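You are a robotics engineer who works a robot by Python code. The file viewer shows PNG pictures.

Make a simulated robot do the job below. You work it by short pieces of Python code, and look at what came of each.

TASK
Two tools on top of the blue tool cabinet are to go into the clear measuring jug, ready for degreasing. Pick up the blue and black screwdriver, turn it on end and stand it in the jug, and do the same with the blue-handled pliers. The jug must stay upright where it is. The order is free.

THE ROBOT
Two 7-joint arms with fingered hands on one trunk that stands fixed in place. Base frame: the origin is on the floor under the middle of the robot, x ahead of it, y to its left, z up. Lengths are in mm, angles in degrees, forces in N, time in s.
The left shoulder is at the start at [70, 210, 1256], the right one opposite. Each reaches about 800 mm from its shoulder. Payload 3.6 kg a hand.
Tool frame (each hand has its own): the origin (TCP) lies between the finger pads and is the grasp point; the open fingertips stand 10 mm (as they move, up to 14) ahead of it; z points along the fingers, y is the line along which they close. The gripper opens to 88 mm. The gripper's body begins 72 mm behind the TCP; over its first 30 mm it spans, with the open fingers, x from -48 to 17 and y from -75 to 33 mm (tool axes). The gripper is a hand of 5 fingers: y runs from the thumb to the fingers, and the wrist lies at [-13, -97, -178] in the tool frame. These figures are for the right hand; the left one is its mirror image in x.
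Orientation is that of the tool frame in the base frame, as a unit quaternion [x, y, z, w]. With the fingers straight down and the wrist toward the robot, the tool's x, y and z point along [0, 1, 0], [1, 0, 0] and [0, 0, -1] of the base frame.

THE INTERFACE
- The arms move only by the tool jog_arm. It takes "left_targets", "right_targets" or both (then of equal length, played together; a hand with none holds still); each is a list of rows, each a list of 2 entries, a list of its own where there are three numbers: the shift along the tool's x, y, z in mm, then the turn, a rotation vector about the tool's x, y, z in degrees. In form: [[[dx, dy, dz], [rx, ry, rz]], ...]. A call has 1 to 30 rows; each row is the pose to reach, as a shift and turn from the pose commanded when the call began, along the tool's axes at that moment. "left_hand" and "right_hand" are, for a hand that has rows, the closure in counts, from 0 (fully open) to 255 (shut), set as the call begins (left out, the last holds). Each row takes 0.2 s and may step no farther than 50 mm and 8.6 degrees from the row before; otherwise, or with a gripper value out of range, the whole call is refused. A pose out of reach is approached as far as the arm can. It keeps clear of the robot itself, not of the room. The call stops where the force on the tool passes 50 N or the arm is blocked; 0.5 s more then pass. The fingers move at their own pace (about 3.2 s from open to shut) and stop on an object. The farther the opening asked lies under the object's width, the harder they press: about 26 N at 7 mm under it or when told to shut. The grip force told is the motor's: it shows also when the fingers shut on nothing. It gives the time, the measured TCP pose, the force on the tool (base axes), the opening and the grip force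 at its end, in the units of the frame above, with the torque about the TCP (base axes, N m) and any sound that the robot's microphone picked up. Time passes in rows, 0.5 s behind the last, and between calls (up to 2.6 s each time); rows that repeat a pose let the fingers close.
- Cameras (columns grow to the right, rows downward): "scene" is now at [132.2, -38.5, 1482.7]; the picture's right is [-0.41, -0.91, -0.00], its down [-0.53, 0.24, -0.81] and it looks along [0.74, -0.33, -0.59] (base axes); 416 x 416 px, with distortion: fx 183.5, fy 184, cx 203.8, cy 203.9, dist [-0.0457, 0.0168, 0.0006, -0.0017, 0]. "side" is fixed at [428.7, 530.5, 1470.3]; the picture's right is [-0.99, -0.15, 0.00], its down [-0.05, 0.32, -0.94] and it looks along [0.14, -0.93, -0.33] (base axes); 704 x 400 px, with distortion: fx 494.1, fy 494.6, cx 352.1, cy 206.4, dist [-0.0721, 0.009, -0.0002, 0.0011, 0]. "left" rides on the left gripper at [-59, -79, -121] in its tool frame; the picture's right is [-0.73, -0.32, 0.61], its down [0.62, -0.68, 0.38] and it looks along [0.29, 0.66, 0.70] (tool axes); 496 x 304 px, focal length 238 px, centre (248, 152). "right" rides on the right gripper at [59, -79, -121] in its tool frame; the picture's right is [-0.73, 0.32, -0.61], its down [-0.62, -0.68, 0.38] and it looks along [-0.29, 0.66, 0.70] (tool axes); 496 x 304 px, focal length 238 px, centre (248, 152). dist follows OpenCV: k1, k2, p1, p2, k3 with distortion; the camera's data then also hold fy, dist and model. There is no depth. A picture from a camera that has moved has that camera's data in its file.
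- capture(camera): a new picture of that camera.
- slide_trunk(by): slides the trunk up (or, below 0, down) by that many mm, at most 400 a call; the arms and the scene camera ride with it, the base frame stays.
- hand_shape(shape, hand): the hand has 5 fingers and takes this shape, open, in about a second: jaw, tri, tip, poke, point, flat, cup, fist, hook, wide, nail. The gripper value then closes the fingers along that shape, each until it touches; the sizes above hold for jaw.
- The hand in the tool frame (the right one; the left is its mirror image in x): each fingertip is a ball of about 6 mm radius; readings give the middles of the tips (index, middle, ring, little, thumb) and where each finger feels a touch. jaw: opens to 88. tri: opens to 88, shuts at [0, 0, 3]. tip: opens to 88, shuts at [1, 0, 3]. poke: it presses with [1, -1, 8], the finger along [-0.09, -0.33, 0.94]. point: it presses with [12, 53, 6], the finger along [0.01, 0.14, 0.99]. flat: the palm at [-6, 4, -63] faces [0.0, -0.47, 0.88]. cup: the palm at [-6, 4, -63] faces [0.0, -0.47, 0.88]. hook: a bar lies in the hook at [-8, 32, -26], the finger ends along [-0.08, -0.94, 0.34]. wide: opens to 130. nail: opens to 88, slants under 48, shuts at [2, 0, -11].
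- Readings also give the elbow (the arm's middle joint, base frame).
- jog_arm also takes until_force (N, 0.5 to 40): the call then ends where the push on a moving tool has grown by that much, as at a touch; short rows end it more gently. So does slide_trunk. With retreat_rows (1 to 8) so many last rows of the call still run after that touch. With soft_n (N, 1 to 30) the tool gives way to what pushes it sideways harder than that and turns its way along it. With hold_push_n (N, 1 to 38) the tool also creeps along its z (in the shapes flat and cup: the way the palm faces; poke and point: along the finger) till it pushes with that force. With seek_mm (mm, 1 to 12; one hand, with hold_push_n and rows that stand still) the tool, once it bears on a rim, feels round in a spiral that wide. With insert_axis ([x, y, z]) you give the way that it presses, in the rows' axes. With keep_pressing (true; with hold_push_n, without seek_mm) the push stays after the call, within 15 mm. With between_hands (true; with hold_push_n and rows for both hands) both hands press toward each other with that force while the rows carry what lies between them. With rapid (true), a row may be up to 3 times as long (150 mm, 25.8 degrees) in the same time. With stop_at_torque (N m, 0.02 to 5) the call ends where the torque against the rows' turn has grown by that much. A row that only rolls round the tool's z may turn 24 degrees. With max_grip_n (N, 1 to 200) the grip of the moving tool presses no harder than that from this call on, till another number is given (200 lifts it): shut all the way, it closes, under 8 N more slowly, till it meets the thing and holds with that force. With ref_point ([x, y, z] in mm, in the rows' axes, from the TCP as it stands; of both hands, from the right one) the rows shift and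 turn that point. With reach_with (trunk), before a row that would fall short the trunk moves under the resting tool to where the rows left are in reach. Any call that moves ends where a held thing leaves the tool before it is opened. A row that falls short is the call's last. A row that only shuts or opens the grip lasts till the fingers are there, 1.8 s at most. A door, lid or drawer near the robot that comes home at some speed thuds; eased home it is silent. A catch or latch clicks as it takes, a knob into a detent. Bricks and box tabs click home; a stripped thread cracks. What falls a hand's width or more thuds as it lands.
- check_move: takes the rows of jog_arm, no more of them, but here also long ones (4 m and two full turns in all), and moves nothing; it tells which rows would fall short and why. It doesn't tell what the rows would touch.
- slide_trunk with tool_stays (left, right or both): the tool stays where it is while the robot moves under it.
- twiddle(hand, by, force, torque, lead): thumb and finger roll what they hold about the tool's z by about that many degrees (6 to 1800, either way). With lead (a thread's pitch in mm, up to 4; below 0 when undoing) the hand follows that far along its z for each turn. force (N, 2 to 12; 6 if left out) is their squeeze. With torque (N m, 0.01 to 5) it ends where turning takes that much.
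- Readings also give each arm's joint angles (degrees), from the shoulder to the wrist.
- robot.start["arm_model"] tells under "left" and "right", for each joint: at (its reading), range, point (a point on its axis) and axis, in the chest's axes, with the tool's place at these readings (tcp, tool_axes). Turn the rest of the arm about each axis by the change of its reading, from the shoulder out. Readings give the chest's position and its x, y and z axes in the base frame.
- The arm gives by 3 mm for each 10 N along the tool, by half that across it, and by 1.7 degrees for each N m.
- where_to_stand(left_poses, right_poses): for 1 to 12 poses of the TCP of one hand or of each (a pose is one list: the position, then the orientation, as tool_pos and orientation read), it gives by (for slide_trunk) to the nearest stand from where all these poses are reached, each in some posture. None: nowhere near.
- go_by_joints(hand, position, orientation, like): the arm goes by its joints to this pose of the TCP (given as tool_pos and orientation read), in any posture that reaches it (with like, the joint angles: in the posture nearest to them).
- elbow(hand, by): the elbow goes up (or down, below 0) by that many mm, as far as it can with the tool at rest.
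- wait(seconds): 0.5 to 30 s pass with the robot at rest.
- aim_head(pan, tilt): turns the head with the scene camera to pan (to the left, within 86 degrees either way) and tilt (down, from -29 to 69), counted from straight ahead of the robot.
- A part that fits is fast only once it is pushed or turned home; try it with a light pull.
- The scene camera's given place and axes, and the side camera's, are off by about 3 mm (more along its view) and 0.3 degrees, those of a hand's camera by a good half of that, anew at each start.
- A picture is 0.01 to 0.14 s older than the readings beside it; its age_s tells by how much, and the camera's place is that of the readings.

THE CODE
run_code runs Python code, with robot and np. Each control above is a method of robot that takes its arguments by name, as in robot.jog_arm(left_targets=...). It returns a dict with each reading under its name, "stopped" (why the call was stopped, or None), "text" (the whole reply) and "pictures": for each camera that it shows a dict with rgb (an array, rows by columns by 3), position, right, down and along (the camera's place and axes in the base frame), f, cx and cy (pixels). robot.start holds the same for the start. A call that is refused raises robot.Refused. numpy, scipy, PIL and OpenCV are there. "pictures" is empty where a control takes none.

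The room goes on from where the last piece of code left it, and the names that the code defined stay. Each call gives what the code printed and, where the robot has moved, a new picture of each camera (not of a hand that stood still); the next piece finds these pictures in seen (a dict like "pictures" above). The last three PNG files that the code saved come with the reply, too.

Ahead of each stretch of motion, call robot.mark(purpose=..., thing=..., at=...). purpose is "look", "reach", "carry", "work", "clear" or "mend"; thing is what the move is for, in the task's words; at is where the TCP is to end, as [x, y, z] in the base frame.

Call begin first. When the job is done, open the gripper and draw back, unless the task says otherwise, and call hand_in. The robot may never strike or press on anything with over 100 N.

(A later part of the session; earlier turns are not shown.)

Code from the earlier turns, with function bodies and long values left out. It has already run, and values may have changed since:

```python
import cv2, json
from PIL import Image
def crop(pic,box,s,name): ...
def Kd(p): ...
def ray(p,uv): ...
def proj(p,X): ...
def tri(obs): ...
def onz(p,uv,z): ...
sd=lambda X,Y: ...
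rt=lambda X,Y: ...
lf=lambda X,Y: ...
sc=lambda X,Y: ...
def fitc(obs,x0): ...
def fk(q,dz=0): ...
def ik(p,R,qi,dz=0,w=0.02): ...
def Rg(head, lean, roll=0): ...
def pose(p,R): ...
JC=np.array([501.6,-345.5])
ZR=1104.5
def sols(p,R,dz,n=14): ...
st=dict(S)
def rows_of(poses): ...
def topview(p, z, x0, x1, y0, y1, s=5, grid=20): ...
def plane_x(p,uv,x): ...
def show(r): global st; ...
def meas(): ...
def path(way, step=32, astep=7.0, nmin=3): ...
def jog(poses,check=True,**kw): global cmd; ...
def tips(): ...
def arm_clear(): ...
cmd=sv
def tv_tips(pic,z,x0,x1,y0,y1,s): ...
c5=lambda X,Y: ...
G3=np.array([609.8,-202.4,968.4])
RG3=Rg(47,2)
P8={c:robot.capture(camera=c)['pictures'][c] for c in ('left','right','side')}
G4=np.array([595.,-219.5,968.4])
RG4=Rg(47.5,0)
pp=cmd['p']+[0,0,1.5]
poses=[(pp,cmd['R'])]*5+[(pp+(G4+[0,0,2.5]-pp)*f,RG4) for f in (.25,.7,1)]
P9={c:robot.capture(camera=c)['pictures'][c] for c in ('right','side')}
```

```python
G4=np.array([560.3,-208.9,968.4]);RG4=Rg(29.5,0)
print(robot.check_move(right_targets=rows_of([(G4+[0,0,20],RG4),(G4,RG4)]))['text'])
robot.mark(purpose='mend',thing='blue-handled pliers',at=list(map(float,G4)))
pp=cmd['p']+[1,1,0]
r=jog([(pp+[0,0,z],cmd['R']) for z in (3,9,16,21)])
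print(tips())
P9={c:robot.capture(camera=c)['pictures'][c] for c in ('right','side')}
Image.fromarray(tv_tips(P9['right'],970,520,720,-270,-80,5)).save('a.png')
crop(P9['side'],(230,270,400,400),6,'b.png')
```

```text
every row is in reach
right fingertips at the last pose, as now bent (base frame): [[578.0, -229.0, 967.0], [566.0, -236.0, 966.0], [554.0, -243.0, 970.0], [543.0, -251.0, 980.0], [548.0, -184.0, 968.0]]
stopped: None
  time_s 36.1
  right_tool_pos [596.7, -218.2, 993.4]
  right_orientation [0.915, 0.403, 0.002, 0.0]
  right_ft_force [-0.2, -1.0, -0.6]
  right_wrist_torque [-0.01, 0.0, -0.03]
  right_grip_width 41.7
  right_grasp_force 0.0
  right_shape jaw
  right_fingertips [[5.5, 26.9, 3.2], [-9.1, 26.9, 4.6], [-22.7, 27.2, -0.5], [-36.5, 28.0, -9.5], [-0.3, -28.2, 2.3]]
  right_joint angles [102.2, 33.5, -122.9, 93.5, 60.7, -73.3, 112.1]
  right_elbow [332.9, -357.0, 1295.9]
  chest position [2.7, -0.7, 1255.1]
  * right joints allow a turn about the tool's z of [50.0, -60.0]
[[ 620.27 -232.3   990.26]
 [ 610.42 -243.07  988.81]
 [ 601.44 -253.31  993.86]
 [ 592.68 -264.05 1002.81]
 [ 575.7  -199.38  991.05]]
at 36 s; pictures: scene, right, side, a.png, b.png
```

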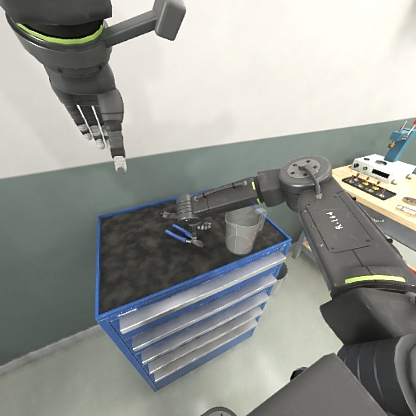

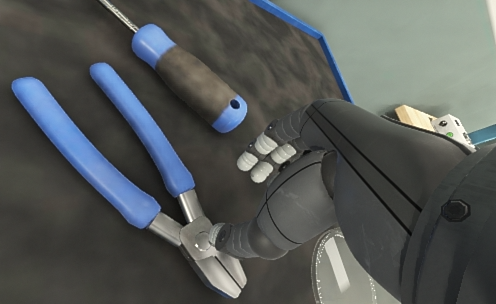

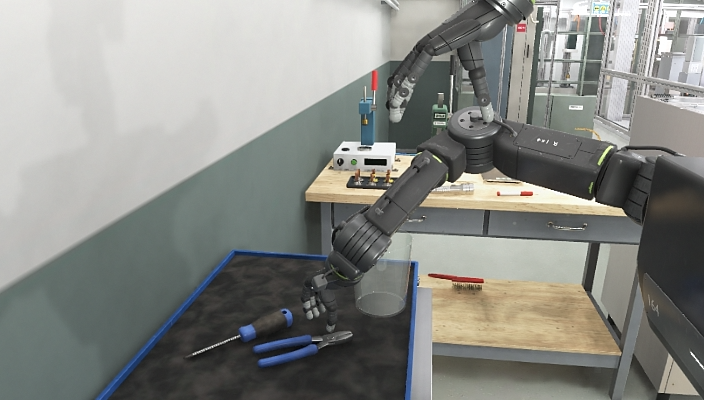

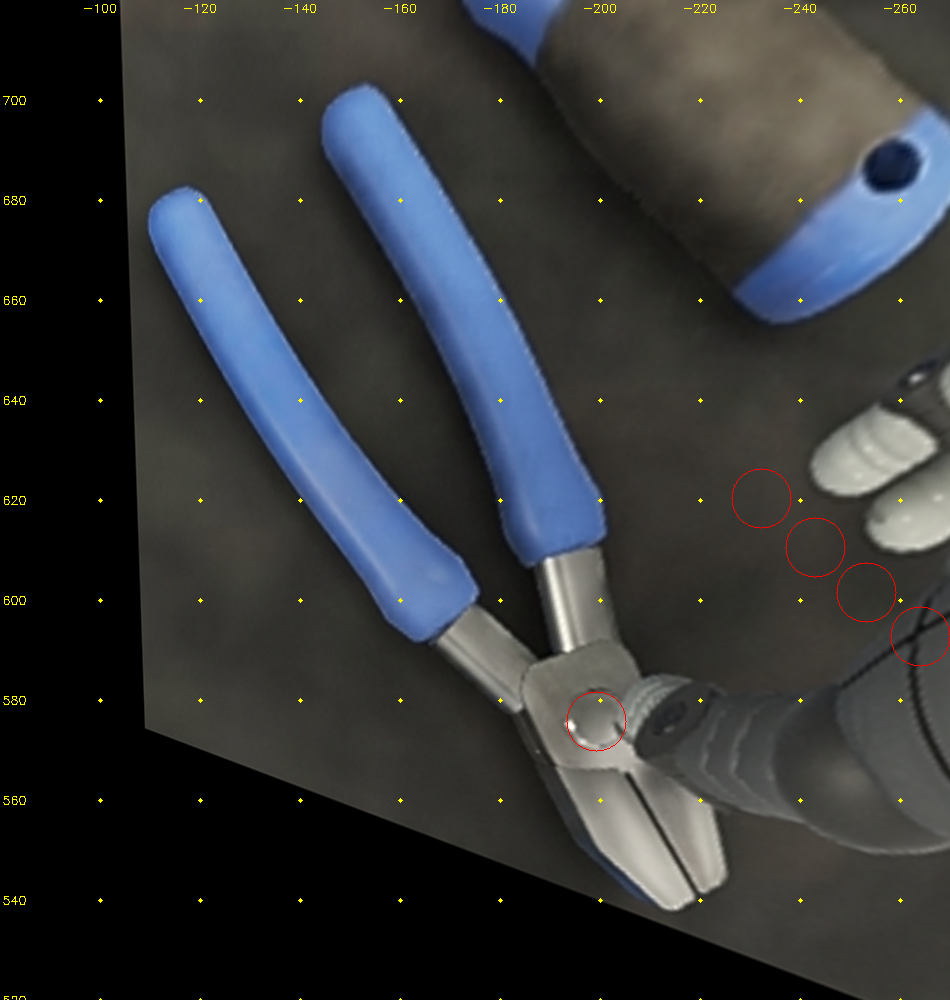

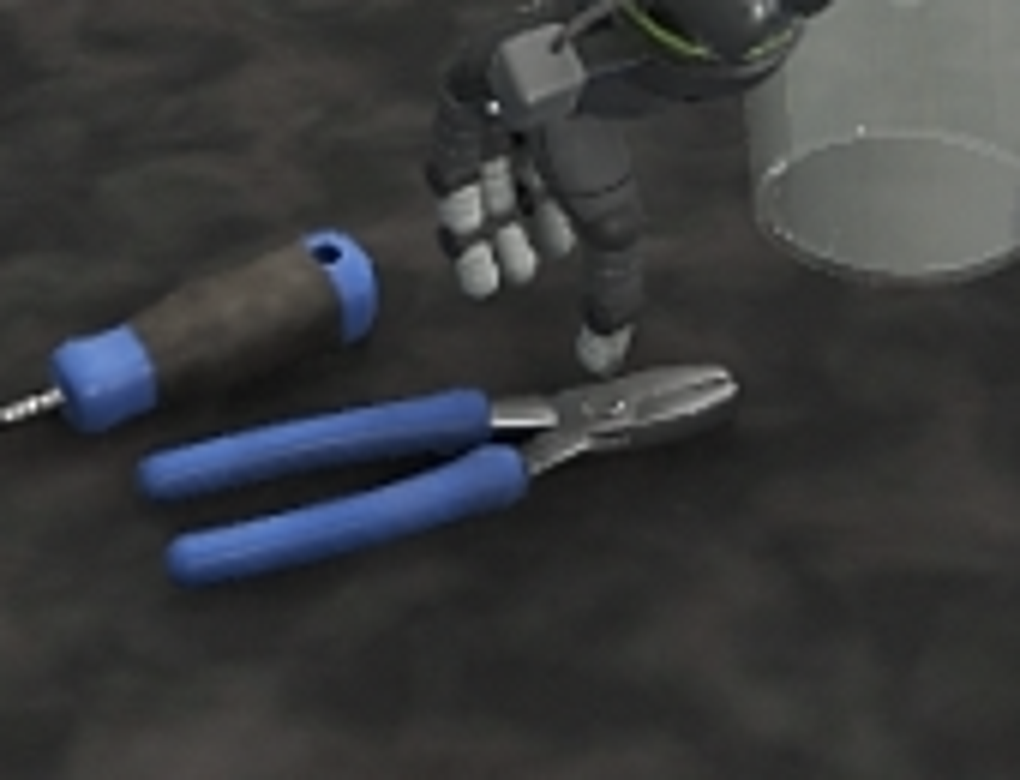

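```python
G4=np.array([558.8,-208.9,968.8]);RG4=Rg(29,4)
robot.mark(purpose='reach',thing='blue-handled pliers',at=list(map(float,G4)))
r=jog(path([(G4+[6,-1,22],Rg(31,3.5)),(G4+[0,0,9],RG4)],step=18,astep=5.5))
print(tips(),arm_clear())
err=G4[:2]-meas()[0][:2];print(err)
G4c=G4+np.r_[err*.6,0]
r=jog([(G4c+[0,0,z],RG4) for z in (5,2,0)],right_hand=150,until_force=4)
print(tips(),arm_clear())
```

```text
stopped: None
  time_s 37.7
  right_tool_pos [560.4, -207.8, 980.2]
  right_orientation [0.968, 0.25, 0.033, -0.009]
  right_ft_force [-0.6, 0.0, -0.4]
  right_wrist_torque [0.01, 0.02, 0.0]
  right_grip_width 41.7
  right_grasp_force 0.0
  right_shape jaw
  right_fingertips [[5.5, 26.9, 3.2], [-9.1, 26.9, 4.6], [-22.7, 27.2, -0.5], [-36.5, 28.0, -9.5], [-0.3, -28.2, 2.3]]
  right_joint angles [107.5, 26.8, -133.4, 98.2, 69.4, -75.5, 138.4]
  right_elbow [344.6, -328.3, 1323.4]
  chest position [3.3, -0.6, 1258.2]
  * right joints allow a turn about the tool's z of [50.0, -90.0]
[[ 578.42 -228.57  977.36]
 [ 565.76 -235.58  974.96]
 [ 553.73 -242.58  979.12]
 [ 541.53 -250.25  987.16]
 [ 546.62 -183.19  977.91]] 132.74578335899676
[-1.6 -1.1]
stopped: None
  time_s 38.6
  right_tool_pos [556.9, -209.5, 969.9]
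  right_orientation [0.968, 0.25, 0.031, -0.008]
  right_ft_force [-0.6, 0.2, 1.4]
  right_wrist_torque [-0.02, 0.01, 0.0]
  right_grip_width 35.9
  right_grasp_force 0.1
  right_shape jaw
  right_fingertips [[5.2, 24.8, 2.8], [-9.1, 23.9, 2.6], [-22.8, 24.2, 0.0], [-35.9, 27.2, -9.8], [-0.5, -23.4, 2.1]]
  right_touch [None, [-13.2, 22.4, 10.1], None, None, None]
  right_joint angles [106.6, 26.9, -133.7, 98.0, 68.5, -75.1, 138.9]
  right_elbow [345.4, -329.2, 1315.6]
  chest position [3.2, -0.7, 1258.2]
  * right joints allow a turn about the tool's z of [50.0, -90.0]
[[ 573.61 -228.6   967.44]
 [ 560.67 -234.73  966.72]
 [ 548.71 -241.69  968.44]
 [ 538.18 -250.95  977.38]
 [ 545.25 -189.2   967.77]] 126.31682909585557
at 39 s; pictures: scene, right, side
```

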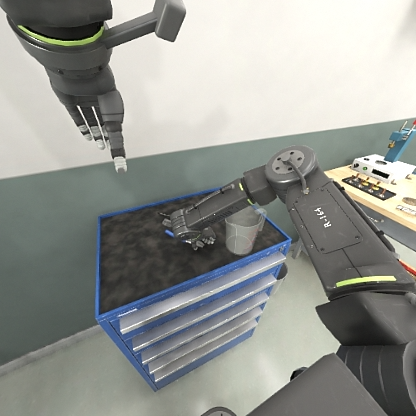

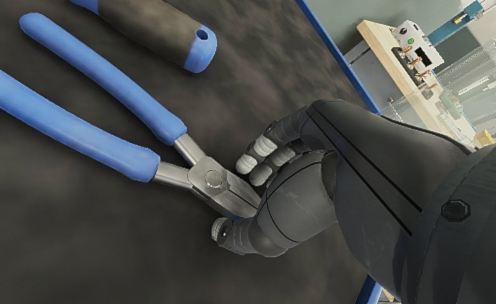

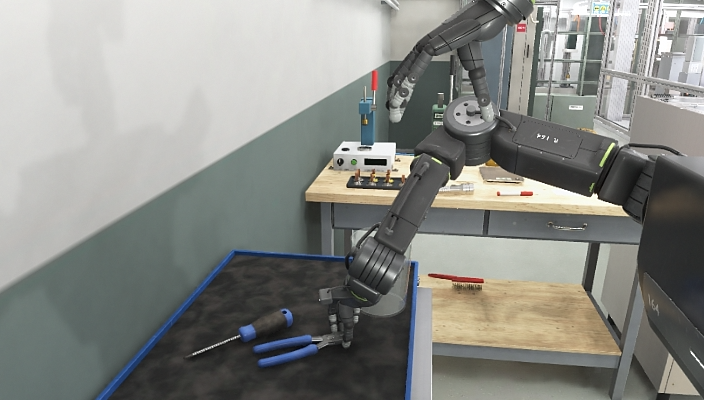

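```python
r=jog([(cmd['p']+[1.8,1,-0.8],cmd['R'])],check=False,right_hand=215,max_grip_n=20)
print(tips())
```

```text
stopped: None
  time_s 39.4
  right_tool_pos [558.5, -208.8, 969.3]
  right_orientation [0.968, 0.25, 0.031, -0.008]
  right_ft_force [0.5, 0.0, 0.5]
  right_wrist_torque [-0.02, -0.03, -0.01]
  right_grip_width 25.6
  right_grasp_force 20.4
  right_shape jaw
  right_fingertips [[4.5, 17.9, 3.1], [-9.1, 17.9, 2.6], [-22.2, 15.5, 0.0], [-36.4, 17.8, -9.7], [0.0, -13.1, 0.9]]
  right_touch [[5.0, 14.9, 3.2], [-8.9, 13.3, 3.3], None, None, [0.5, -9.7, 0.6]]
  right_joint angles [106.3, 26.5, -133.6, 97.6, 68.7, -75.2, 138.9]
  right_elbow [349.9, -326.1, 1316.5]
  chest position [3.2, -0.6, 1258.2]
  * right joints allow a turn about the tool's z of [50.0, -90.0]
[[ 571.27 -222.19  966.49]
 [ 559.37 -228.78  966.12]
 [ 546.62 -233.09  967.88]
 [ 534.79 -242.26  976.65]
 [ 552.21 -197.31  968.4 ]]
at 39 s; pictures: scene, right, side
```

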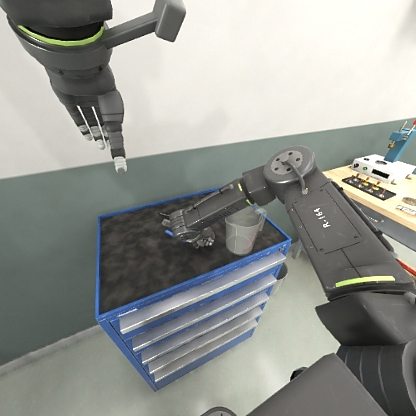

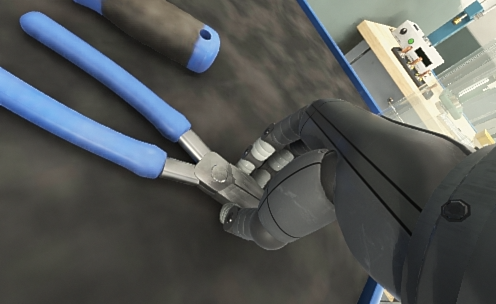

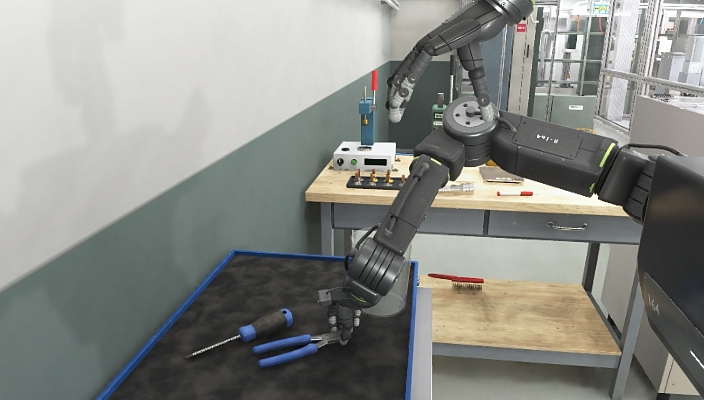

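```python
P10=dict(seen);pose10=meas()
qc=np.array(st['right_joint angles'])
def uu(h): return np.array([np.cos(np.radians(h)),np.sin(np.radians(h)),0])
for psi in (-75,-55,-35):
    hd=psi+180
    way=[(np.array([570,-203,1040.]),Rg(33,-16)),(np.array([575,-205,1150.]),Rg(70,-48)),(np.array([560,-225,1255.]),Rg((hd+90)/2,-66)),(np.r_[JC,1280]+20*uu(psi),Rg(hd,-70)),(np.r_[JC,1108]+20*uu(psi),Rg(hd,-66))]
    ps=path(way,step=28,astep=6.5)
    q=qc.copy();print('psi',psi,len(ps))
    for i,(a,B) in enumerate(ps):
        q,e=ik(a,B,q)
        if i%3==0 or i==len(ps)-1: print(a.round(0),q.round(0),round(e,1),'elb',fk(q)[2][3].round(0),'wr',fk(q)[2][5].round(0),'cam',(a+B@[59,-79,-121]).round(0),'ends',(a+B@[152,0,13]).round(0))
    print(robot.check_move(right_targets=rows_of(way))['text'])
```

```text
psi -75 29
[ 561. -207.  979.] [ 107.   25. -133.   96.   72.  -77.  134.] 0.0 elb [ 352. -324. 1319.] wr [ 499. -131. 1157.] cam [ 572. -111. 1101.] ends [ 694. -132.  969.]
[ 570. -203. 1041.] [ 117.   12. -142.   82.   96.  -80.  109.] 0.0 elb [ 355. -258. 1369.] wr [ 548. -101. 1215.] cam [ 602.  -87. 1141.] ends [ 689. -125.  986.]
[ 573. -203. 1087.] [ 123.    7. -146.   83.   97.  -80.   91.] 5.5 elb [ 343. -233. 1400.] wr [ 542.  -82. 1246.] cam [ 586.  -66. 1161.] ends [ 661. -112. 1002.]
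[ 575. -204. 1127.] [ 128.    6. -146.   86.   92.  -80.   75.] 11.8 elb [ 331. -226. 1422.] wr [ 527.  -71. 1271.] cam [ 560.  -57. 1175.] ends [ 625. -113. 1016.]
[ 573. -208. 1183.] [ 135.    5. -146.   93.   86.  -80.   62.] 8.5 elb [ 307. -223. 1453.] wr [ 500.  -62. 1303.] cam [ 522.  -62. 1207.] ends [ 592. -129. 1053.]
[ 563. -221. 1249.] [ 145.    9. -146.  104.   75.  -79.   52.] 0.0 elb [ 268. -241. 1491.] wr [ 453.  -75. 1337.] cam [ 473.  -93. 1248.] ends [ 559. -167. 1107.]
[ 534. -288. 1271.] [ 151.   27. -146.  118.   61.  -80.   44.] 3.8 elb [ 228. -338. 1489.] wr [ 409. -152. 1354.] cam [ 432. -171. 1262.] ends [ 526. -244. 1125.]
[ 507. -365. 1280.] [ 157.   53. -146.  127.   47.  -80.   26.] 12.0 elb [ 173. -447. 1425.] wr [ 372. -242. 1363.] cam [ 396. -256. 1266.] ends [ 497. -326. 1133.]
[ 507. -365. 1233.] [ 150.   56. -146.  129.   41.  -80.   31.] 15.1 elb [ 185. -458. 1402.] wr [ 373. -248. 1323.] cam [ 396. -256. 1224.] ends [ 495. -322. 1087.]
[ 507. -365. 1128.] [ 133.   60. -146.  130.   25.  -80.   41.] 19.9 elb [ 213. -469. 1350.] wr [ 374. -258. 1225.] cam [ 396. -255. 1123.] ends [ 494. -317.  984.]
[ 507. -365. 1108.] [ 129.   60. -146.  129.   23.  -80.   43.] 20.1 elb [ 220. -468. 1341.] wr [ 374. -259. 1206.] cam [ 396. -255. 1103.] ends [ 494. -317.  964.]
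right hand would fall short: row 4, 5 (row 4: joint 3, 6 at its end (1 is at the shoulder); short by 68.0 mm and 4.0 degrees; another posture of the arm reaches the last pose; with reach_with the robot looks for a place from which the rows are in reach)
right fingertips at the last pose, as now bent (base frame): [[525.0, -360.0, 1104.0], [526.0, -365.0, 1117.0], [525.0, -369.0, 1131.0], [526.0, -365.0, 1147.0], [495.0, -369.0, 1110.0]]
psi -55 30
[ 561. -207.  979.] [ 107.   25. -133.   96.   72.  -77.  134.] 0.0 elb [ 352. -324. 1319.] wr [ 499. -131. 1157.] cam [ 572. -111. 1101.] ends [ 694. -132.  969.]
[ 570. -203. 1042.] [ 117.   12. -142.   82.   96.  -80.  109.] 0.0 elb [ 355. -257. 1370.] wr [ 548. -101. 1216.] cam [ 602.  -87. 1141.] ends [ 689. -125.  986.]
[ 573. -203. 1089.] [ 123.    7. -146.   83.   97.  -80.   91.] 5.8 elb [ 343. -233. 1401.] wr [ 542.  -82. 1248.] cam [ 585.  -66. 1162.] ends [ 660. -112. 1003.]
[ 575. -204. 1129.] [ 128.    6. -146.   86.   92.  -80.   75.] 12.0 elb [ 330. -226. 1423.] wr [ 527.  -70. 1273.] cam [ 559.  -57. 1177.] ends [ 625. -113. 1018.]
[ 574. -207. 1178.] [ 134.    5. -146.   93.   85.  -80.   63.] 4.3 elb [ 309. -222. 1451.] wr [ 499.  -61. 1298.] cam [ 520.  -63. 1204.] ends [ 592. -126. 1050.]
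[ 566. -216. 1234.] [ 144.   10. -146.  106.   73.  -76.   55.] 0.0 elb [ 270. -247. 1488.] wr [ 450.  -80. 1329.] cam [ 472.  -92. 1239.] ends [ 562. -154. 1094.]
[ 551. -247. 1263.] [ 151.   23. -146.  120.   57.  -72.   47.] 0.0 elb [ 232. -319. 1495.] wr [ 403. -135. 1345.] cam [ 429. -151. 1256.] ends [ 534. -202. 1118.]
[ 518. -348. 1279.] [ 158.   62. -146.  132.   40.  -70.   18.] 0.0 elb [ 154. -474. 1393.] wr [ 350. -261. 1353.] cam [ 380. -275. 1266.] ends [ 496. -312. 1132.]
[ 513. -362. 1259.] [ 157.   71. -146.  133.   36.  -67.   11.] 0.0 elb [ 139. -497. 1350.] wr [ 341. -285. 1335.] cam [ 371. -297. 1248.] ends [ 488. -327. 1113.]
[ 513. -362. 1162.] [ 139.   74. -146.  136.   17.  -67.   23.] 0.0 elb [ 156. -502. 1314.] wr [ 343. -288. 1244.] cam [ 371. -297. 1156.] ends [ 486. -323. 1018.]
[ 513. -362. 1108.] [ 128.   73. -146.  134.    7.  -68.   31.] 0.0 elb [ 172. -500. 1301.] wr [ 343. -289. 1192.] cam [ 371. -297. 1103.] ends [ 484. -321.  964.]
every row is in reach
right fingertips at the last pose, as now bent (base frame): [[529.0, -352.0, 1104.0], [531.0, -356.0, 1117.0], [532.0, -360.0, 1131.0], [531.0, -356.0, 1147.0], [503.0, -370.0, 1110.0]]
psi -35 32
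[ 561. -207.  979.] [ 107.   25. -133.   96.   72.  -77.  134.] 0.0 elb [ 352. -325. 1319.] wr [ 499. -131. 1156.] cam [ 571. -111. 1101.] ends [ 694. -132.  969.]
[ 570. -203. 1040.] [ 116.   12. -142.   82.   96.  -80.  110.] 0.0 elb [ 355. -259. 1368.] wr [ 548. -102. 1215.] cam [ 602.  -88. 1140.] ends [ 689. -125.  986.]
[ 573. -203. 1088.] [ 123.    7. -146.   83.   97.  -80.   92.] 5.3 elb [ 343. -233. 1400.] wr [ 543.  -83. 1247.] cam [ 587.  -67. 1162.] ends [ 662. -112. 1004.]
[ 575. -204. 1128.] [ 128.    6. -146.   86.   93.  -80.   76.] 11.9 elb [ 330. -227. 1422.] wr [ 528.  -71. 1273.] cam [ 562.  -57. 1177.] ends [ 628. -112. 1018.]
[ 575. -206. 1169.] [ 133.    5. -146.   92.   86.  -80.   64.] 4.0 elb [ 314. -222. 1446.] wr [ 504.  -61. 1292.] cam [ 525.  -61. 1198.] ends [ 595. -123. 1043.]
[ 570. -211. 1214.] [ 142.    9. -146.  105.   74.  -75.   58.] 0.0 elb [ 280. -245. 1479.] wr [ 457.  -78. 1316.] cam [ 478.  -86. 1226.] ends [ 568. -141. 1078.]
[ 562. -222. 1249.] [ 149.   19. -146.  117.   59.  -69.   50.] 0.0 elb [ 243. -297. 1496.] wr [ 411. -118. 1336.] cam [ 437. -129. 1247.] ends [ 542. -172. 1107.]
[ 541. -282. 1270.] [ 155.   49. -146.  130.   40.  -62.   28.] 0.0 elb [ 183. -434. 1437.] wr [ 364. -221. 1349.] cam [ 394. -229. 1261.] ends [ 512. -247. 1124.]
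[ 518. -357. 1280.] [ 165.   87. -146.  130.   50.  -49.  -21.] 0.0 elb [ 105. -517. 1282.] wr [ 329. -343. 1353.] cam [ 363. -345. 1266.] ends [ 485. -334. 1133.]
[ 518. -357. 1232.] [ 158.   90. -146.  132.   43.  -47.  -18.] 0.0 elb [ 101. -519. 1260.] wr [ 331. -344. 1310.] cam [ 363. -345. 1222.] ends [ 481. -331. 1086.]
[ 518. -357. 1128.] [ 137.   90. -146.  132.   15.  -39.    2.] 0.0 elb [ 100. -519. 1248.] wr [ 333. -346. 1211.] cam [ 362. -345. 1122.] ends [ 478. -329.  983.]
[ 518. -357. 1108.] [ 132.   89. -146.  131.    9.  -38.    8.] 0.0 elb [ 104. -518. 1250.] wr [ 334. -346. 1192.] cam [ 362. -345. 1103.] ends [ 477. -328.  964.]
every row is in reach
right fingertips at the last pose, as now bent (base frame): [[529.0, -342.0, 1104.0], [533.0, -345.0, 1117.0], [535.0, -349.0, 1131.0], [533.0, -345.0, 1147.0], [512.0, -368.0, 1109.0]]
at 39 s; pictures: scene, side
```

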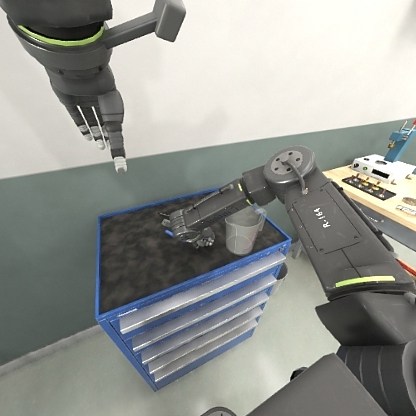

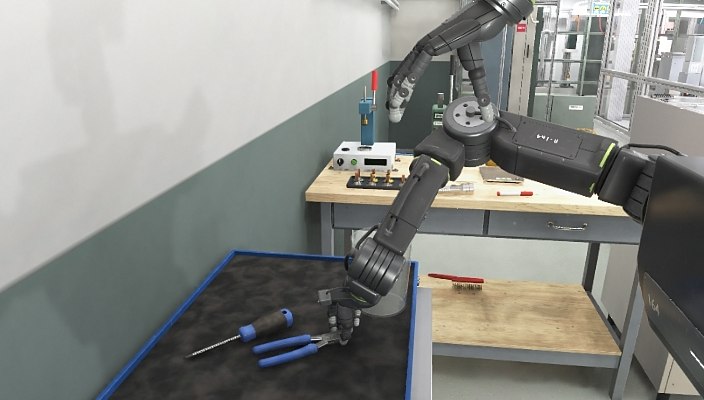

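```python
robot.mark(purpose='carry',thing='blue-handled pliers',at=[519,-355,1108])
r=jog(path([(np.array([563,-207,1000.]),Rg(29,-6)),(np.array([583,-208,1045.]),Rg(38,-17))],step=13,astep=5))
print(tips())
```

```text
stopped: None
  time_s 41.6
  right_tool_pos [583.9, -207.6, 1045.1]
  right_orientation [0.935, 0.321, -0.141, 0.05]
  right_ft_force [0.9, -0.4, -0.7]
  right_wrist_torque [-0.04, 0.06, -0.02]
  right_grip_width 21.2
  right_grasp_force 19.7
  right_shape jaw
  right_fingertips [[4.5, 17.9, 3.1], [-8.6, 16.5, 2.7], [-23.1, 13.1, 0.4], [-36.4, 13.8, -9.8], [1.0, -12.7, 0.8]]
  right_touch [[4.2, 14.5, 3.1], [-7.6, 13.6, 1.9], None, None, [0.6, -9.5, 0.8]]
  right_joint angles [115.5, 13.2, -140.5, 80.4, 92.4, -79.6, 104.1]
  right_elbow [352.1, -261.3, 1364.4]
  chest position [3.7, -0.5, 1258.0]
  * right joints allow a turn about the tool's z of [10.0, -140.0]
[[ 597.58 -219.65 1040.86]
 [ 586.93 -226.16 1045.11]
 [ 574.44 -231.55 1051.59]
 [ 567.2  -238.03 1065.27]
 [ 576.66 -197.14 1044.  ]]
at 42 s; pictures: scene, right, side
```

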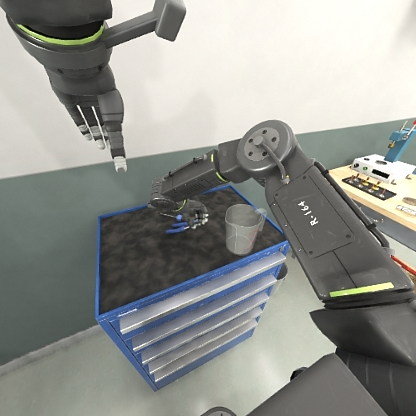

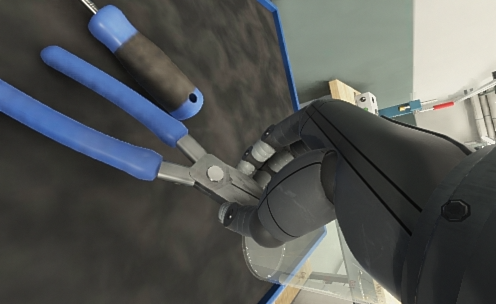

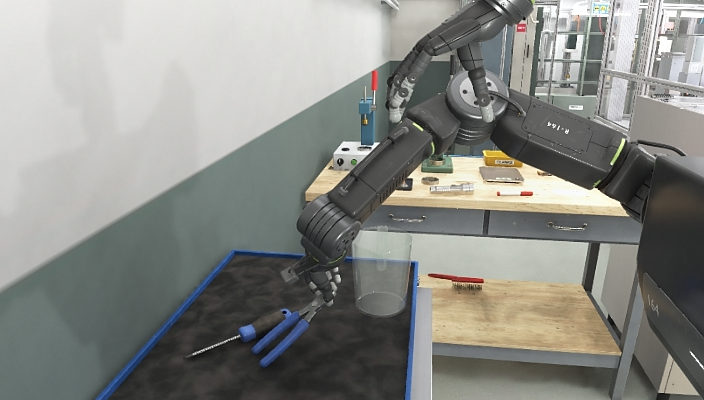

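```python
P11=dict(seen)
crop(P11['side'],(230,260,400,390),6,'b.png')
a,B=meas()
for n,o in [('endR',[(P11['right'],(49,55)),(P11['side'],(256,350))]),('pivot',[(P11['right'],(215,173)),(P11['side'],(312.5,308))]),('guardL',[(P11['right'],(157,169)),(P11['side'],(305,322))]),('guardR',[(P11['right'],(180,138)),(P11['side'],(297,315))])]:
    X,e=tri(o);print(n,X,e,B.T@(X-a))
E=np.array([688,-127,966.])
def arc(h,el,rel,up=0): return (E-152*np.cos(np.radians(el))*uu(h)+[0,0,152*np.sin(np.radians(el))+up],Rg(h,-(el-rel)))
way=[arc(55,41,16),arc(75,53,18,5),(np.array([650,-260,1170.]),Rg(105,-50)),(np.array([600,-325,1255.]),Rg(132,-56)),(np.r_[JC,1280]+20*uu(-35),Rg(145,-56))]
ps=path(way,step=24,astep=6)
q=np.array(st['right_joint angles']);print(len(ps))
for i,(a,B) in enumerate(ps):
    q,e=ik(a,B,q)
    if i%2==0 or i==len(ps)-1: print(a.round(0),q.round(0),round(e,1),'elb',fk(q)[2][3].round(0),'wr',fk(q)[2][5].round(0),'ends',(a+B@[145,0,46]).round(0))
print(robot.check_move(right_targets=rows_of(way))['text'])
```

```text
endR [ 696.88 -145.25  966.68] [1.07 1.07] [144.96  20.02  37.26]
pivot [ 605.52 -204.24 1025.47] [4.36 4.36] [24.08 10.58 13.12]
guardL [ 613.99 -172.86 1013.  ] [1.17 1.17] [52.56 -9.01 17.3 ]
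guardR [ 633.35 -196.8  1010.34] [1.99 1.99] [53.9  21.76 19.76]
23
[ 589. -211. 1048.] [ 115.   13. -140.   79.   92.  -79.  101.] 0.0 elb [ 356. -264. 1364.] wr [ 559. -109. 1220.] ends [ 683. -131.  959.]
[ 611. -220. 1060.] [ 115.   12. -141.   75.   90.  -77.   88.] 0.0 elb [ 357. -259. 1362.] wr [ 573. -113. 1228.] ends [ 686. -131.  961.]
[ 637. -220. 1073.] [ 114.   10. -141.   70.   87.  -75.   75.] 0.0 elb [ 360. -248. 1358.] wr [ 587. -109. 1235.] ends [ 690. -127.  964.]
[ 662. -216. 1086.] [ 113.    8. -141.   65.   85.  -72.   63.] 0.0 elb [ 363. -237. 1355.] wr [ 597. -102. 1242.] ends [ 693. -125.  969.]
[ 663. -219. 1106.] [ 118.   10. -143.   72.   80.  -68.   58.] 0.0 elb [ 354. -245. 1375.] wr [ 580. -105. 1252.] ends [ 677. -135.  980.]
[ 659. -235. 1134.] [ 124.   13. -145.   82.   73.  -63.   54.] 0.0 elb [ 337. -267. 1403.] wr [ 555. -126. 1269.] ends [ 658. -162. 1000.]
[ 652. -256. 1164.] [ 130.   20. -146.   91.   65.  -59.   48.] 0.0 elb [ 313. -301. 1425.] wr [ 528. -155. 1290.] ends [ 639. -197. 1025.]
[ 639. -280. 1199.] [ 137.   30. -146.  100.   57.  -54.   40.] 0.0 elb [ 278. -350. 1438.] wr [ 497. -198. 1318.] ends [ 619. -231. 1057.]
[ 618. -308. 1237.] [ 145.   43. -146.  107.   54.  -48.   26.] 0.0 elb [ 228. -409. 1433.] wr [ 460. -251. 1350.] ends [ 592. -269. 1092.]
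[ 590. -331. 1261.] [ 152.   56. -146.  113.   57.  -43.    7.] 0.0 elb [ 180. -457. 1407.] wr [ 423. -298. 1371.] ends [ 561. -300. 1115.]
[ 549. -348. 1275.] [ 161.   70. -146.  119.   66.  -45.  -13.] 0.0 elb [ 135. -494. 1361.] wr [ 379. -335. 1385.] ends [ 516. -321. 1129.]
[ 518. -357. 1280.] [ 168.   80. -146.  123.   73.  -50.  -26.] 0.0 elb [ 111. -511. 1316.] wr [ 347. -356. 1390.] ends [ 483. -332. 1134.]
every row is in reach
right fingertips at the last pose, as now bent (base frame): [[529.0, -341.0, 1276.0], [534.0, -346.0, 1288.0], [536.0, -353.0, 1301.0], [536.0, -352.0, 1317.0], [511.0, -367.0, 1280.0]]
at 42 s; pictures: scene, side, b.png
```

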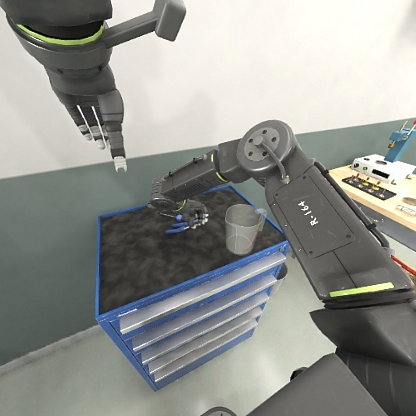

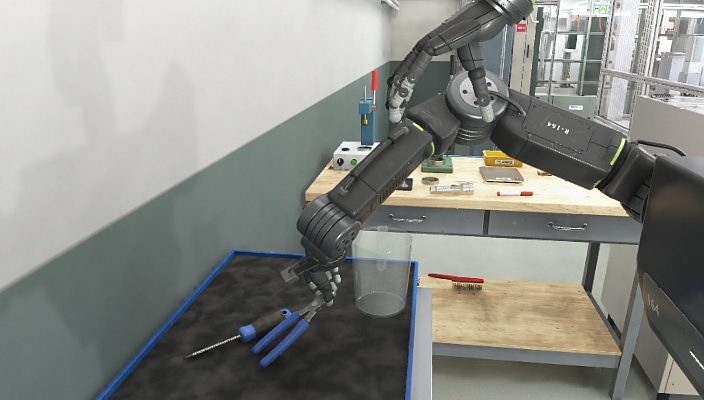

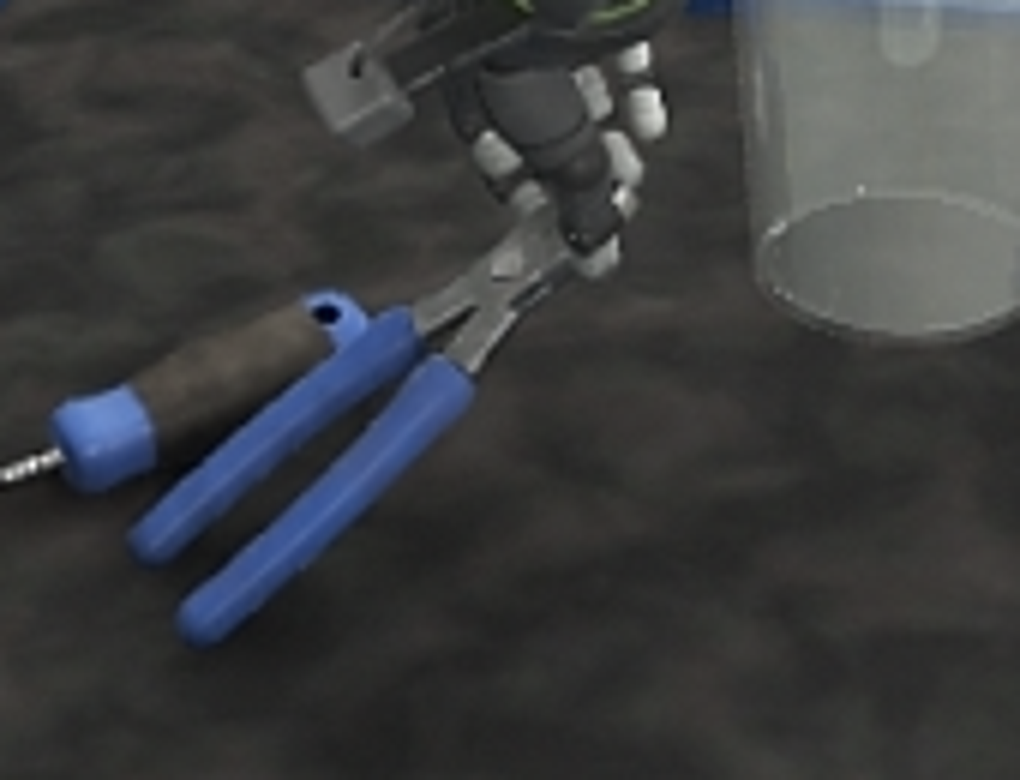

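```python
et=np.array([145,0,37.]);E=cmd['p']+cmd['R']@et
def byend(Ew,R): return (np.array(Ew,float)-R@et,R)
way=[byend(E+[0,0,.5],Rg(46,-21)),byend(E+[0,0,1],Rg(55,-26)),byend(E+[0,0,2],Rg(65,-32)),byend(E+[0,0,6],Rg(76,-39)),(np.array([650,-250,1175.]),Rg(105,-53)),(np.array([615,-318,1265.]),Rg(131,-59)),(np.r_[JC,1282]+20*uu(-35),Rg(145,-60))]
ps=path(way,step=24,astep=6)
for a,B in ps: print(a.round(0),(a+B@et).round(0),end=' | ')
r=jog(ps)
```

```text
[ 588. -211. 1048.] [ 684. -129.  967.] | [ 596. -216. 1053.] [ 684. -129.  968.] | [ 607. -220. 1059.] [ 684. -130.  968.] | [ 618. -223. 1065.] [ 684. -129.  968.] | [ 629. -223. 1071.] [ 684. -129.  968.] | [ 640. -223. 1077.] [ 684. -129.  969.] | [ 652. -220. 1084.] [ 686. -129.  970.] | [ 662. -216. 1091.] [ 686. -129.  972.] | [ 662. -217. 1101.] [ 677. -133.  978.] | [ 660. -221. 1114.] [ 669. -142.  988.] | [ 658. -227. 1130.] [ 659. -153. 1000.] | [ 656. -235. 1146.] [ 650. -167. 1013.] | [ 652. -244. 1163.] [ 641. -183. 1027.] | [ 649. -253. 1180.] [ 633. -198. 1042.] | [ 644. -265. 1200.] [ 625. -214. 1060.] | [ 639. -279. 1222.] [ 616. -233. 1081.] | [ 631. -295. 1242.] [ 606. -254. 1100.] | [ 622. -309. 1258.] [ 595. -273. 1115.] | [ 612. -321. 1267.] [ 583. -289. 1123.] | [ 597. -331. 1272.] [ 567. -301. 1129.] | [ 576. -340. 1277.] [ 545. -312. 1133.] | [ 552. -348. 1280.] [ 520. -322. 1136.] | [ 531. -354. 1282.] [ 498. -330. 1138.] | [ 518. -357. 1282.] [ 485. -334. 1138.] | stopped: None
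  time_s 47.5
  right_tool_pos [518.7, -358.8, 1283.2]
  right_orientation [0.26, 0.826, -0.149, 0.478]
  right_ft_force [0.7, 0.2, -2.4]
  right_wrist_torque [-0.02, -0.08, 0.0]
  right_grip_width 20.1
  right_grasp_force 20.3
  right_shape jaw
  right_fingertips [[5.6, 17.4, 2.8], [-8.6, 17.1, 2.4], [-22.8, 12.8, 0.5], [-36.4, 13.8, -9.8], [0.2, -14.4, 1.2]]
  right_touch [[6.0, 13.5, 3.2], [-8.4, 13.3, 3.0], [-18.9, 9.9, 1.0], None, [-0.8, -9.7, 1.4]]
  right_joint angles [142.0, 84.7, -117.8, 124.6, 66.2, -53.2, -27.3]
  right_elbow [113.4, -511.1, 1288.6]
  chest position [1.6, -1.9, 1255.4]
  * right joints allow a turn about the tool's z of [70.0, -100.0]
at 48 s; pictures: scene, right, side
```

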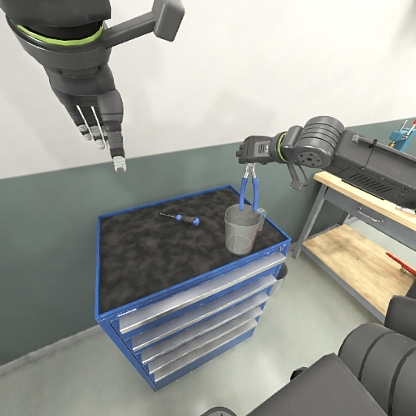

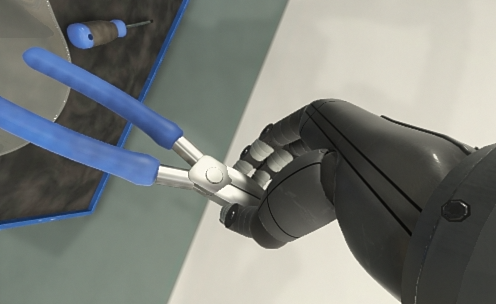

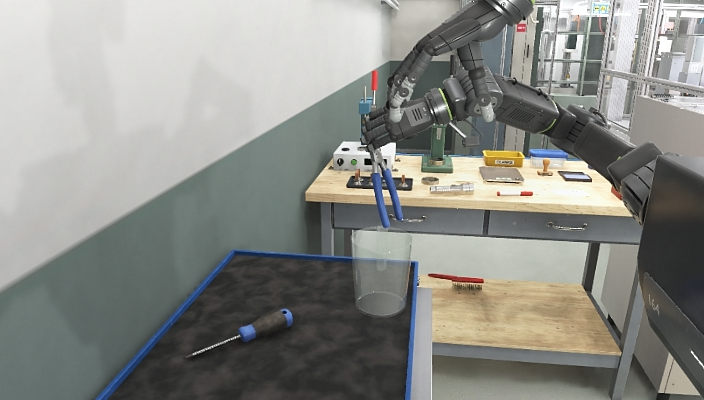

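```python
P12={c:robot.capture(camera=c)['pictures'][c] for c in ('left','right','side','scene')}
def overlay(pic,box,s,extra=()):
    x0,y0,x1,y1=box
    im=np.array(Image.fromarray(np.array(pic['rgb'],np.uint8)).crop(box).resize(((x1-x0)*s,(y1-y0)*s),Image.BICUBIC))
    th=np.linspace(0,2*np.pi,24,endpoint=False)
    pts=[np.c_[JC[0]+r_*np.cos(th),JC[1]+r_*np.sin(th),np.full(24,z)] for r_,z in ((58.6,ZR),(49.6,959))]+[np.atleast_2d(e) for e in extra]
    for X in np.vstack(pts):
        if (X-pic['position'])@pic['along']>20:
            u_,v_=proj(pic,X)[0];cv2.circle(im,(int((u_-x0)*s),int((v_-y0)*s)),2,(255,0,0),-1)
    return im
Image.fromarray(overlay(P12['side'],(330,90,490,330),4)).save('a.png')
Image.fromarray(overlay(P12['scene'],(200,120,320,270),6)).save('b.png')
Image.fromarray(overlay(P12['right'],(0,0,300,260),3)).save('c.png')
a,B=meas()
for n,o in [('endR',[(P12['right'],(34,58)),(P12['side'],(385.5,223.5)),(P12['scene'],(241.5,208))]),('endL',[(P12['side'],(399.5,217)),(P12['scene'],(255,209.5))])]:
    X,e=tri(o);print(n,X,e,B.T@(X-a))
```

```text
endR [ 492.59 -325.93 1141.3 ] [3.58 2.47 4.11] [143.06  11.7   35.96]
endL [ 471.47 -364.47 1140.69] [0.99 0.99] [141.16 -32.    40.29]
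at 48 s; pictures: a.png, b.png, c.png
```

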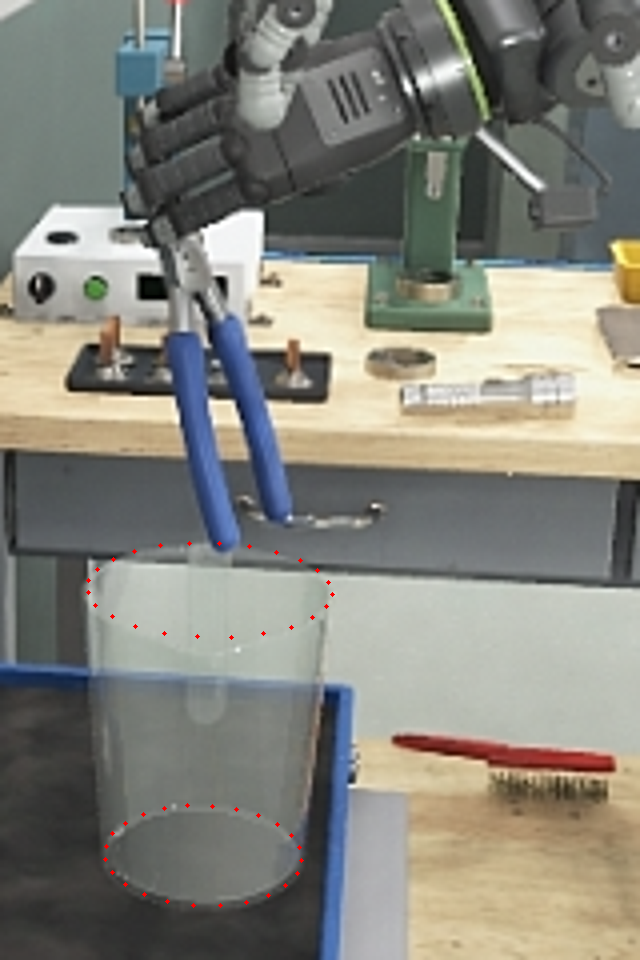

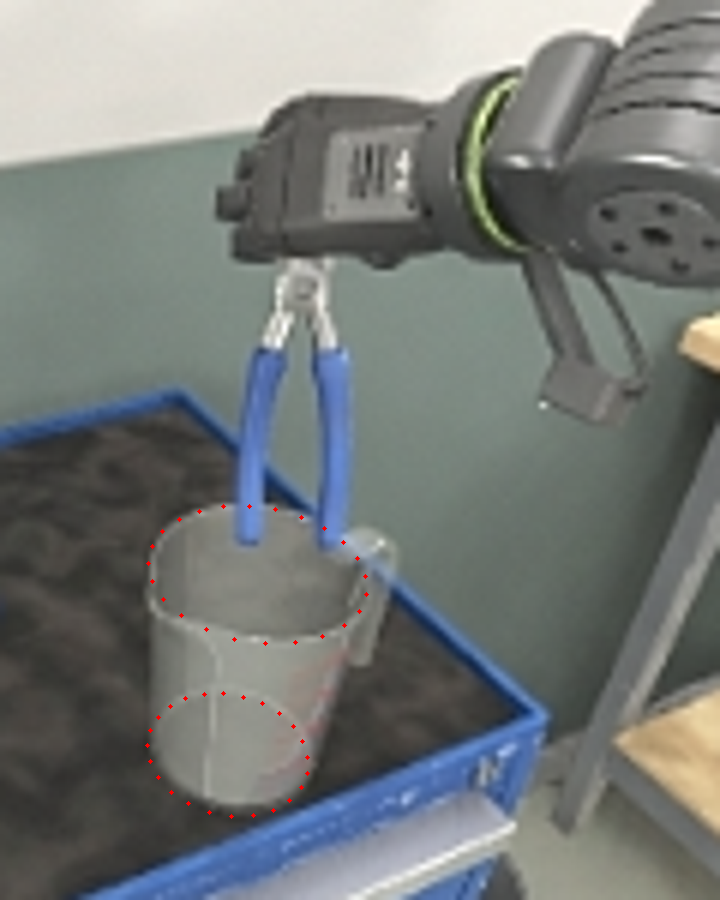

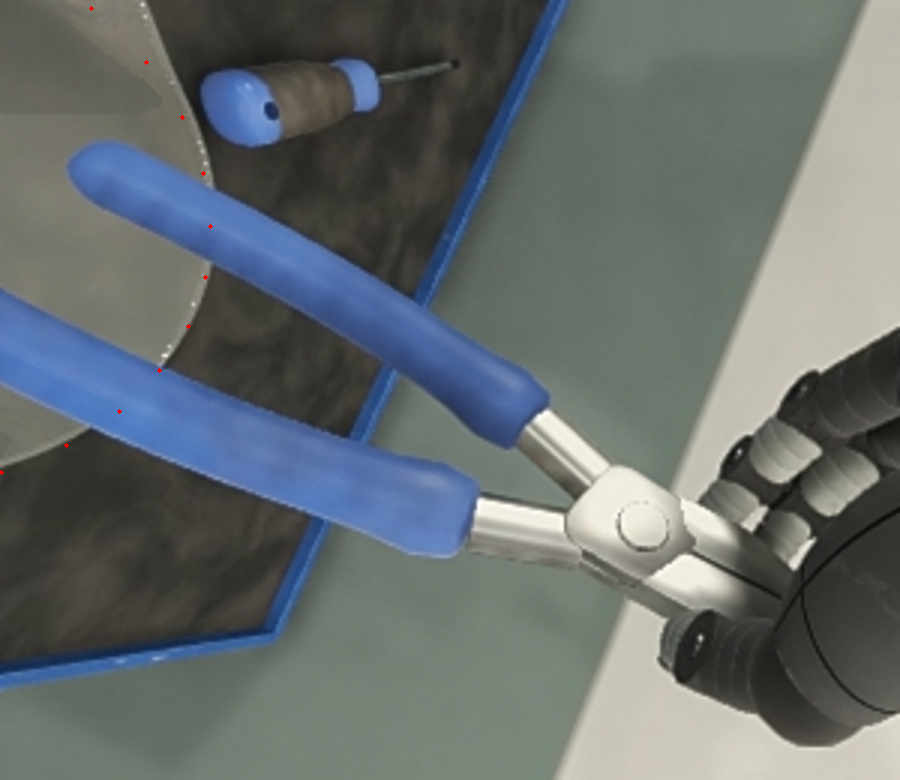

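```python
JC=np.array([502.,-345.5])
def frame(a,b):
    a=np.array(a,float);a/=np.linalg.norm(a);b=np.array(b,float);b-=a*(a@b);b/=np.linalg.norm(b);return np.c_[a,b,np.cross(a,b)]
et=np.array([143,-9,37.]);psi=-35
def Rpl(t): return frame(-np.sin(np.radians(t))*uu(psi)-[0,0,np.cos(np.radians(t))],uu(psi+90))@frame([143,-10.5,35],[0,1,0]).T
def plpose(h,z,t): return byend(np.r_[JC,z]+h*uu(psi),Rpl(t))
print(plpose(-22,968,22))
robot.mark(purpose='carry',thing='blue-handled pliers',at=list(map(float,plpose(-22,968,22)[0])))
r=jog(path([plpose(-18,1100,18),plpose(-21,1020,21),plpose(-22,984,22)],step=20))
print(tips())
```

```text
(array([ 527.03, -364.89, 1105.92]), array([[-0.44,  0.59,  0.67],
       [ 0.39,  0.8 , -0.45],
       [-0.81,  0.07, -0.58]]))
stopped: None
  time_s 50.0
  right_tool_pos [526.8, -363.2, 1123.8]
  right_orientation [0.292, 0.841, -0.116, 0.44]
  right_ft_force [0.4, 0.4, -2.3]
  right_wrist_torque [-0.07, -0.06, -0.01]
  right_grip_width 20.0
  right_grasp_force 20.2
  right_shape jaw
  right_fingertips [[5.6, 17.4, 2.8], [-8.6, 17.1, 2.4], [-23.4, 9.5, -0.3], [-36.4, 13.8, -9.8], [-0.8, -13.9, 2.0]]
  right_touch [[5.7, 14.4, 3.3], [-7.9, 13.5, 3.2], [-19.0, 8.2, 1.1], None, [0.7, -10.0, 2.0]]
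  right_joint angles [121.7, 89.0, -126.6, 126.3, 36.9, -35.4, -5.4]
  right_elbow [104.1, -517.6, 1256.3]
  chest position [1.7, -1.9, 1255.4]
  * right joints allow a turn about the tool's z of [60.0, -130.0]
[[ 536.53 -348.32 1118.71]
 [ 542.36 -353.91 1130.4 ]
 [ 542.58 -364.55 1143.47]
 [ 544.49 -361.86 1159.81]
 [ 520.25 -375.57 1122.42]]
at 50 s; pictures: scene, right, side
```

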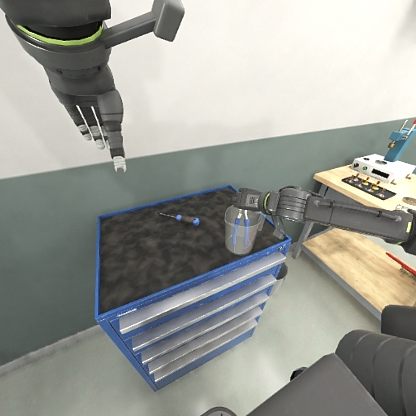

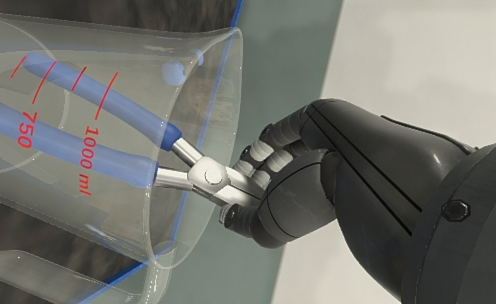

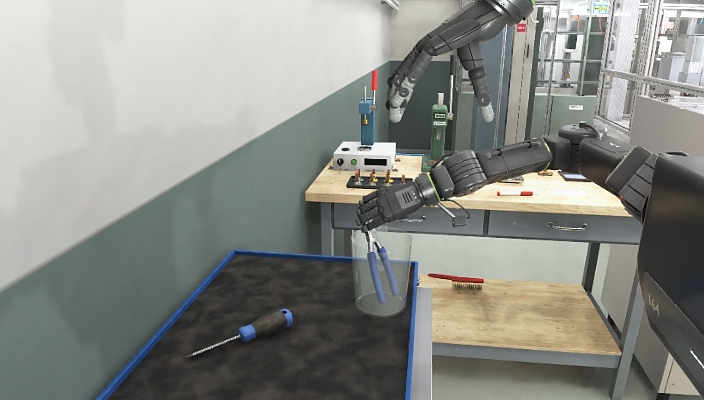

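```python
pp=cmd['p'].copy()
r=jog([(pp-[0,0,d],cmd['R']) for d in (4,8,11,13,15,16.5,18,19.5,21)],until_force=2)
print(tips())
a,B=meas();print('ends',a+B@et)
```

```text
stopped: stopped in row 8 (right hand): the force on the tool changed by as much as was asked; the commanded pose now lies on the row's line, as far along as the tool got
  time_s 52.1
  right_tool_pos [527.3, -364.7, 1107.1]
  right_orientation [0.292, 0.841, -0.116, 0.44]
  right_ft_force [1.0, -0.6, -1.9]
  right_wrist_torque [-0.04, -0.03, 0.01]
  right_grip_width 20.0
  right_grasp_force 19.9
  right_shape jaw
  right_fingertips [[4.9, 16.4, 2.2], [-8.9, 15.8, 3.7], [-23.0, 11.0, 0.5], [-36.4, 13.8, -9.8], [-0.8, -13.9, 2.0]]
  right_touch [[4.6, 13.3, 3.4], [-7.7, 13.4, 2.5], [-18.5, 9.7, 1.4], None, [0.0, -10.3, 1.6]]
  right_joint angles [119.2, 88.5, -127.4, 125.8, 32.0, -33.7, -1.5]
  right_elbow [112.6, -515.8, 1255.8]
  chest position [1.8, -1.9, 1255.4]
  * right joints allow a turn about the tool's z of [60.0, -130.0]
  * stopped in row 8 (right hand) the force on the tool changed by as much as was asked; the commanded pose now lies on the row's line, as far along as the tool got
[[ 536.35 -350.63 1102.87]
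 [ 543.1  -357.16 1113.1 ]
 [ 544.33 -365.05 1126.08]
 [ 544.99 -363.36 1143.11]
 [ 520.75 -377.07 1105.72]]
ends [ 483.63 -333.    969.31]
at 52 s; pictures: scene, right, side
```

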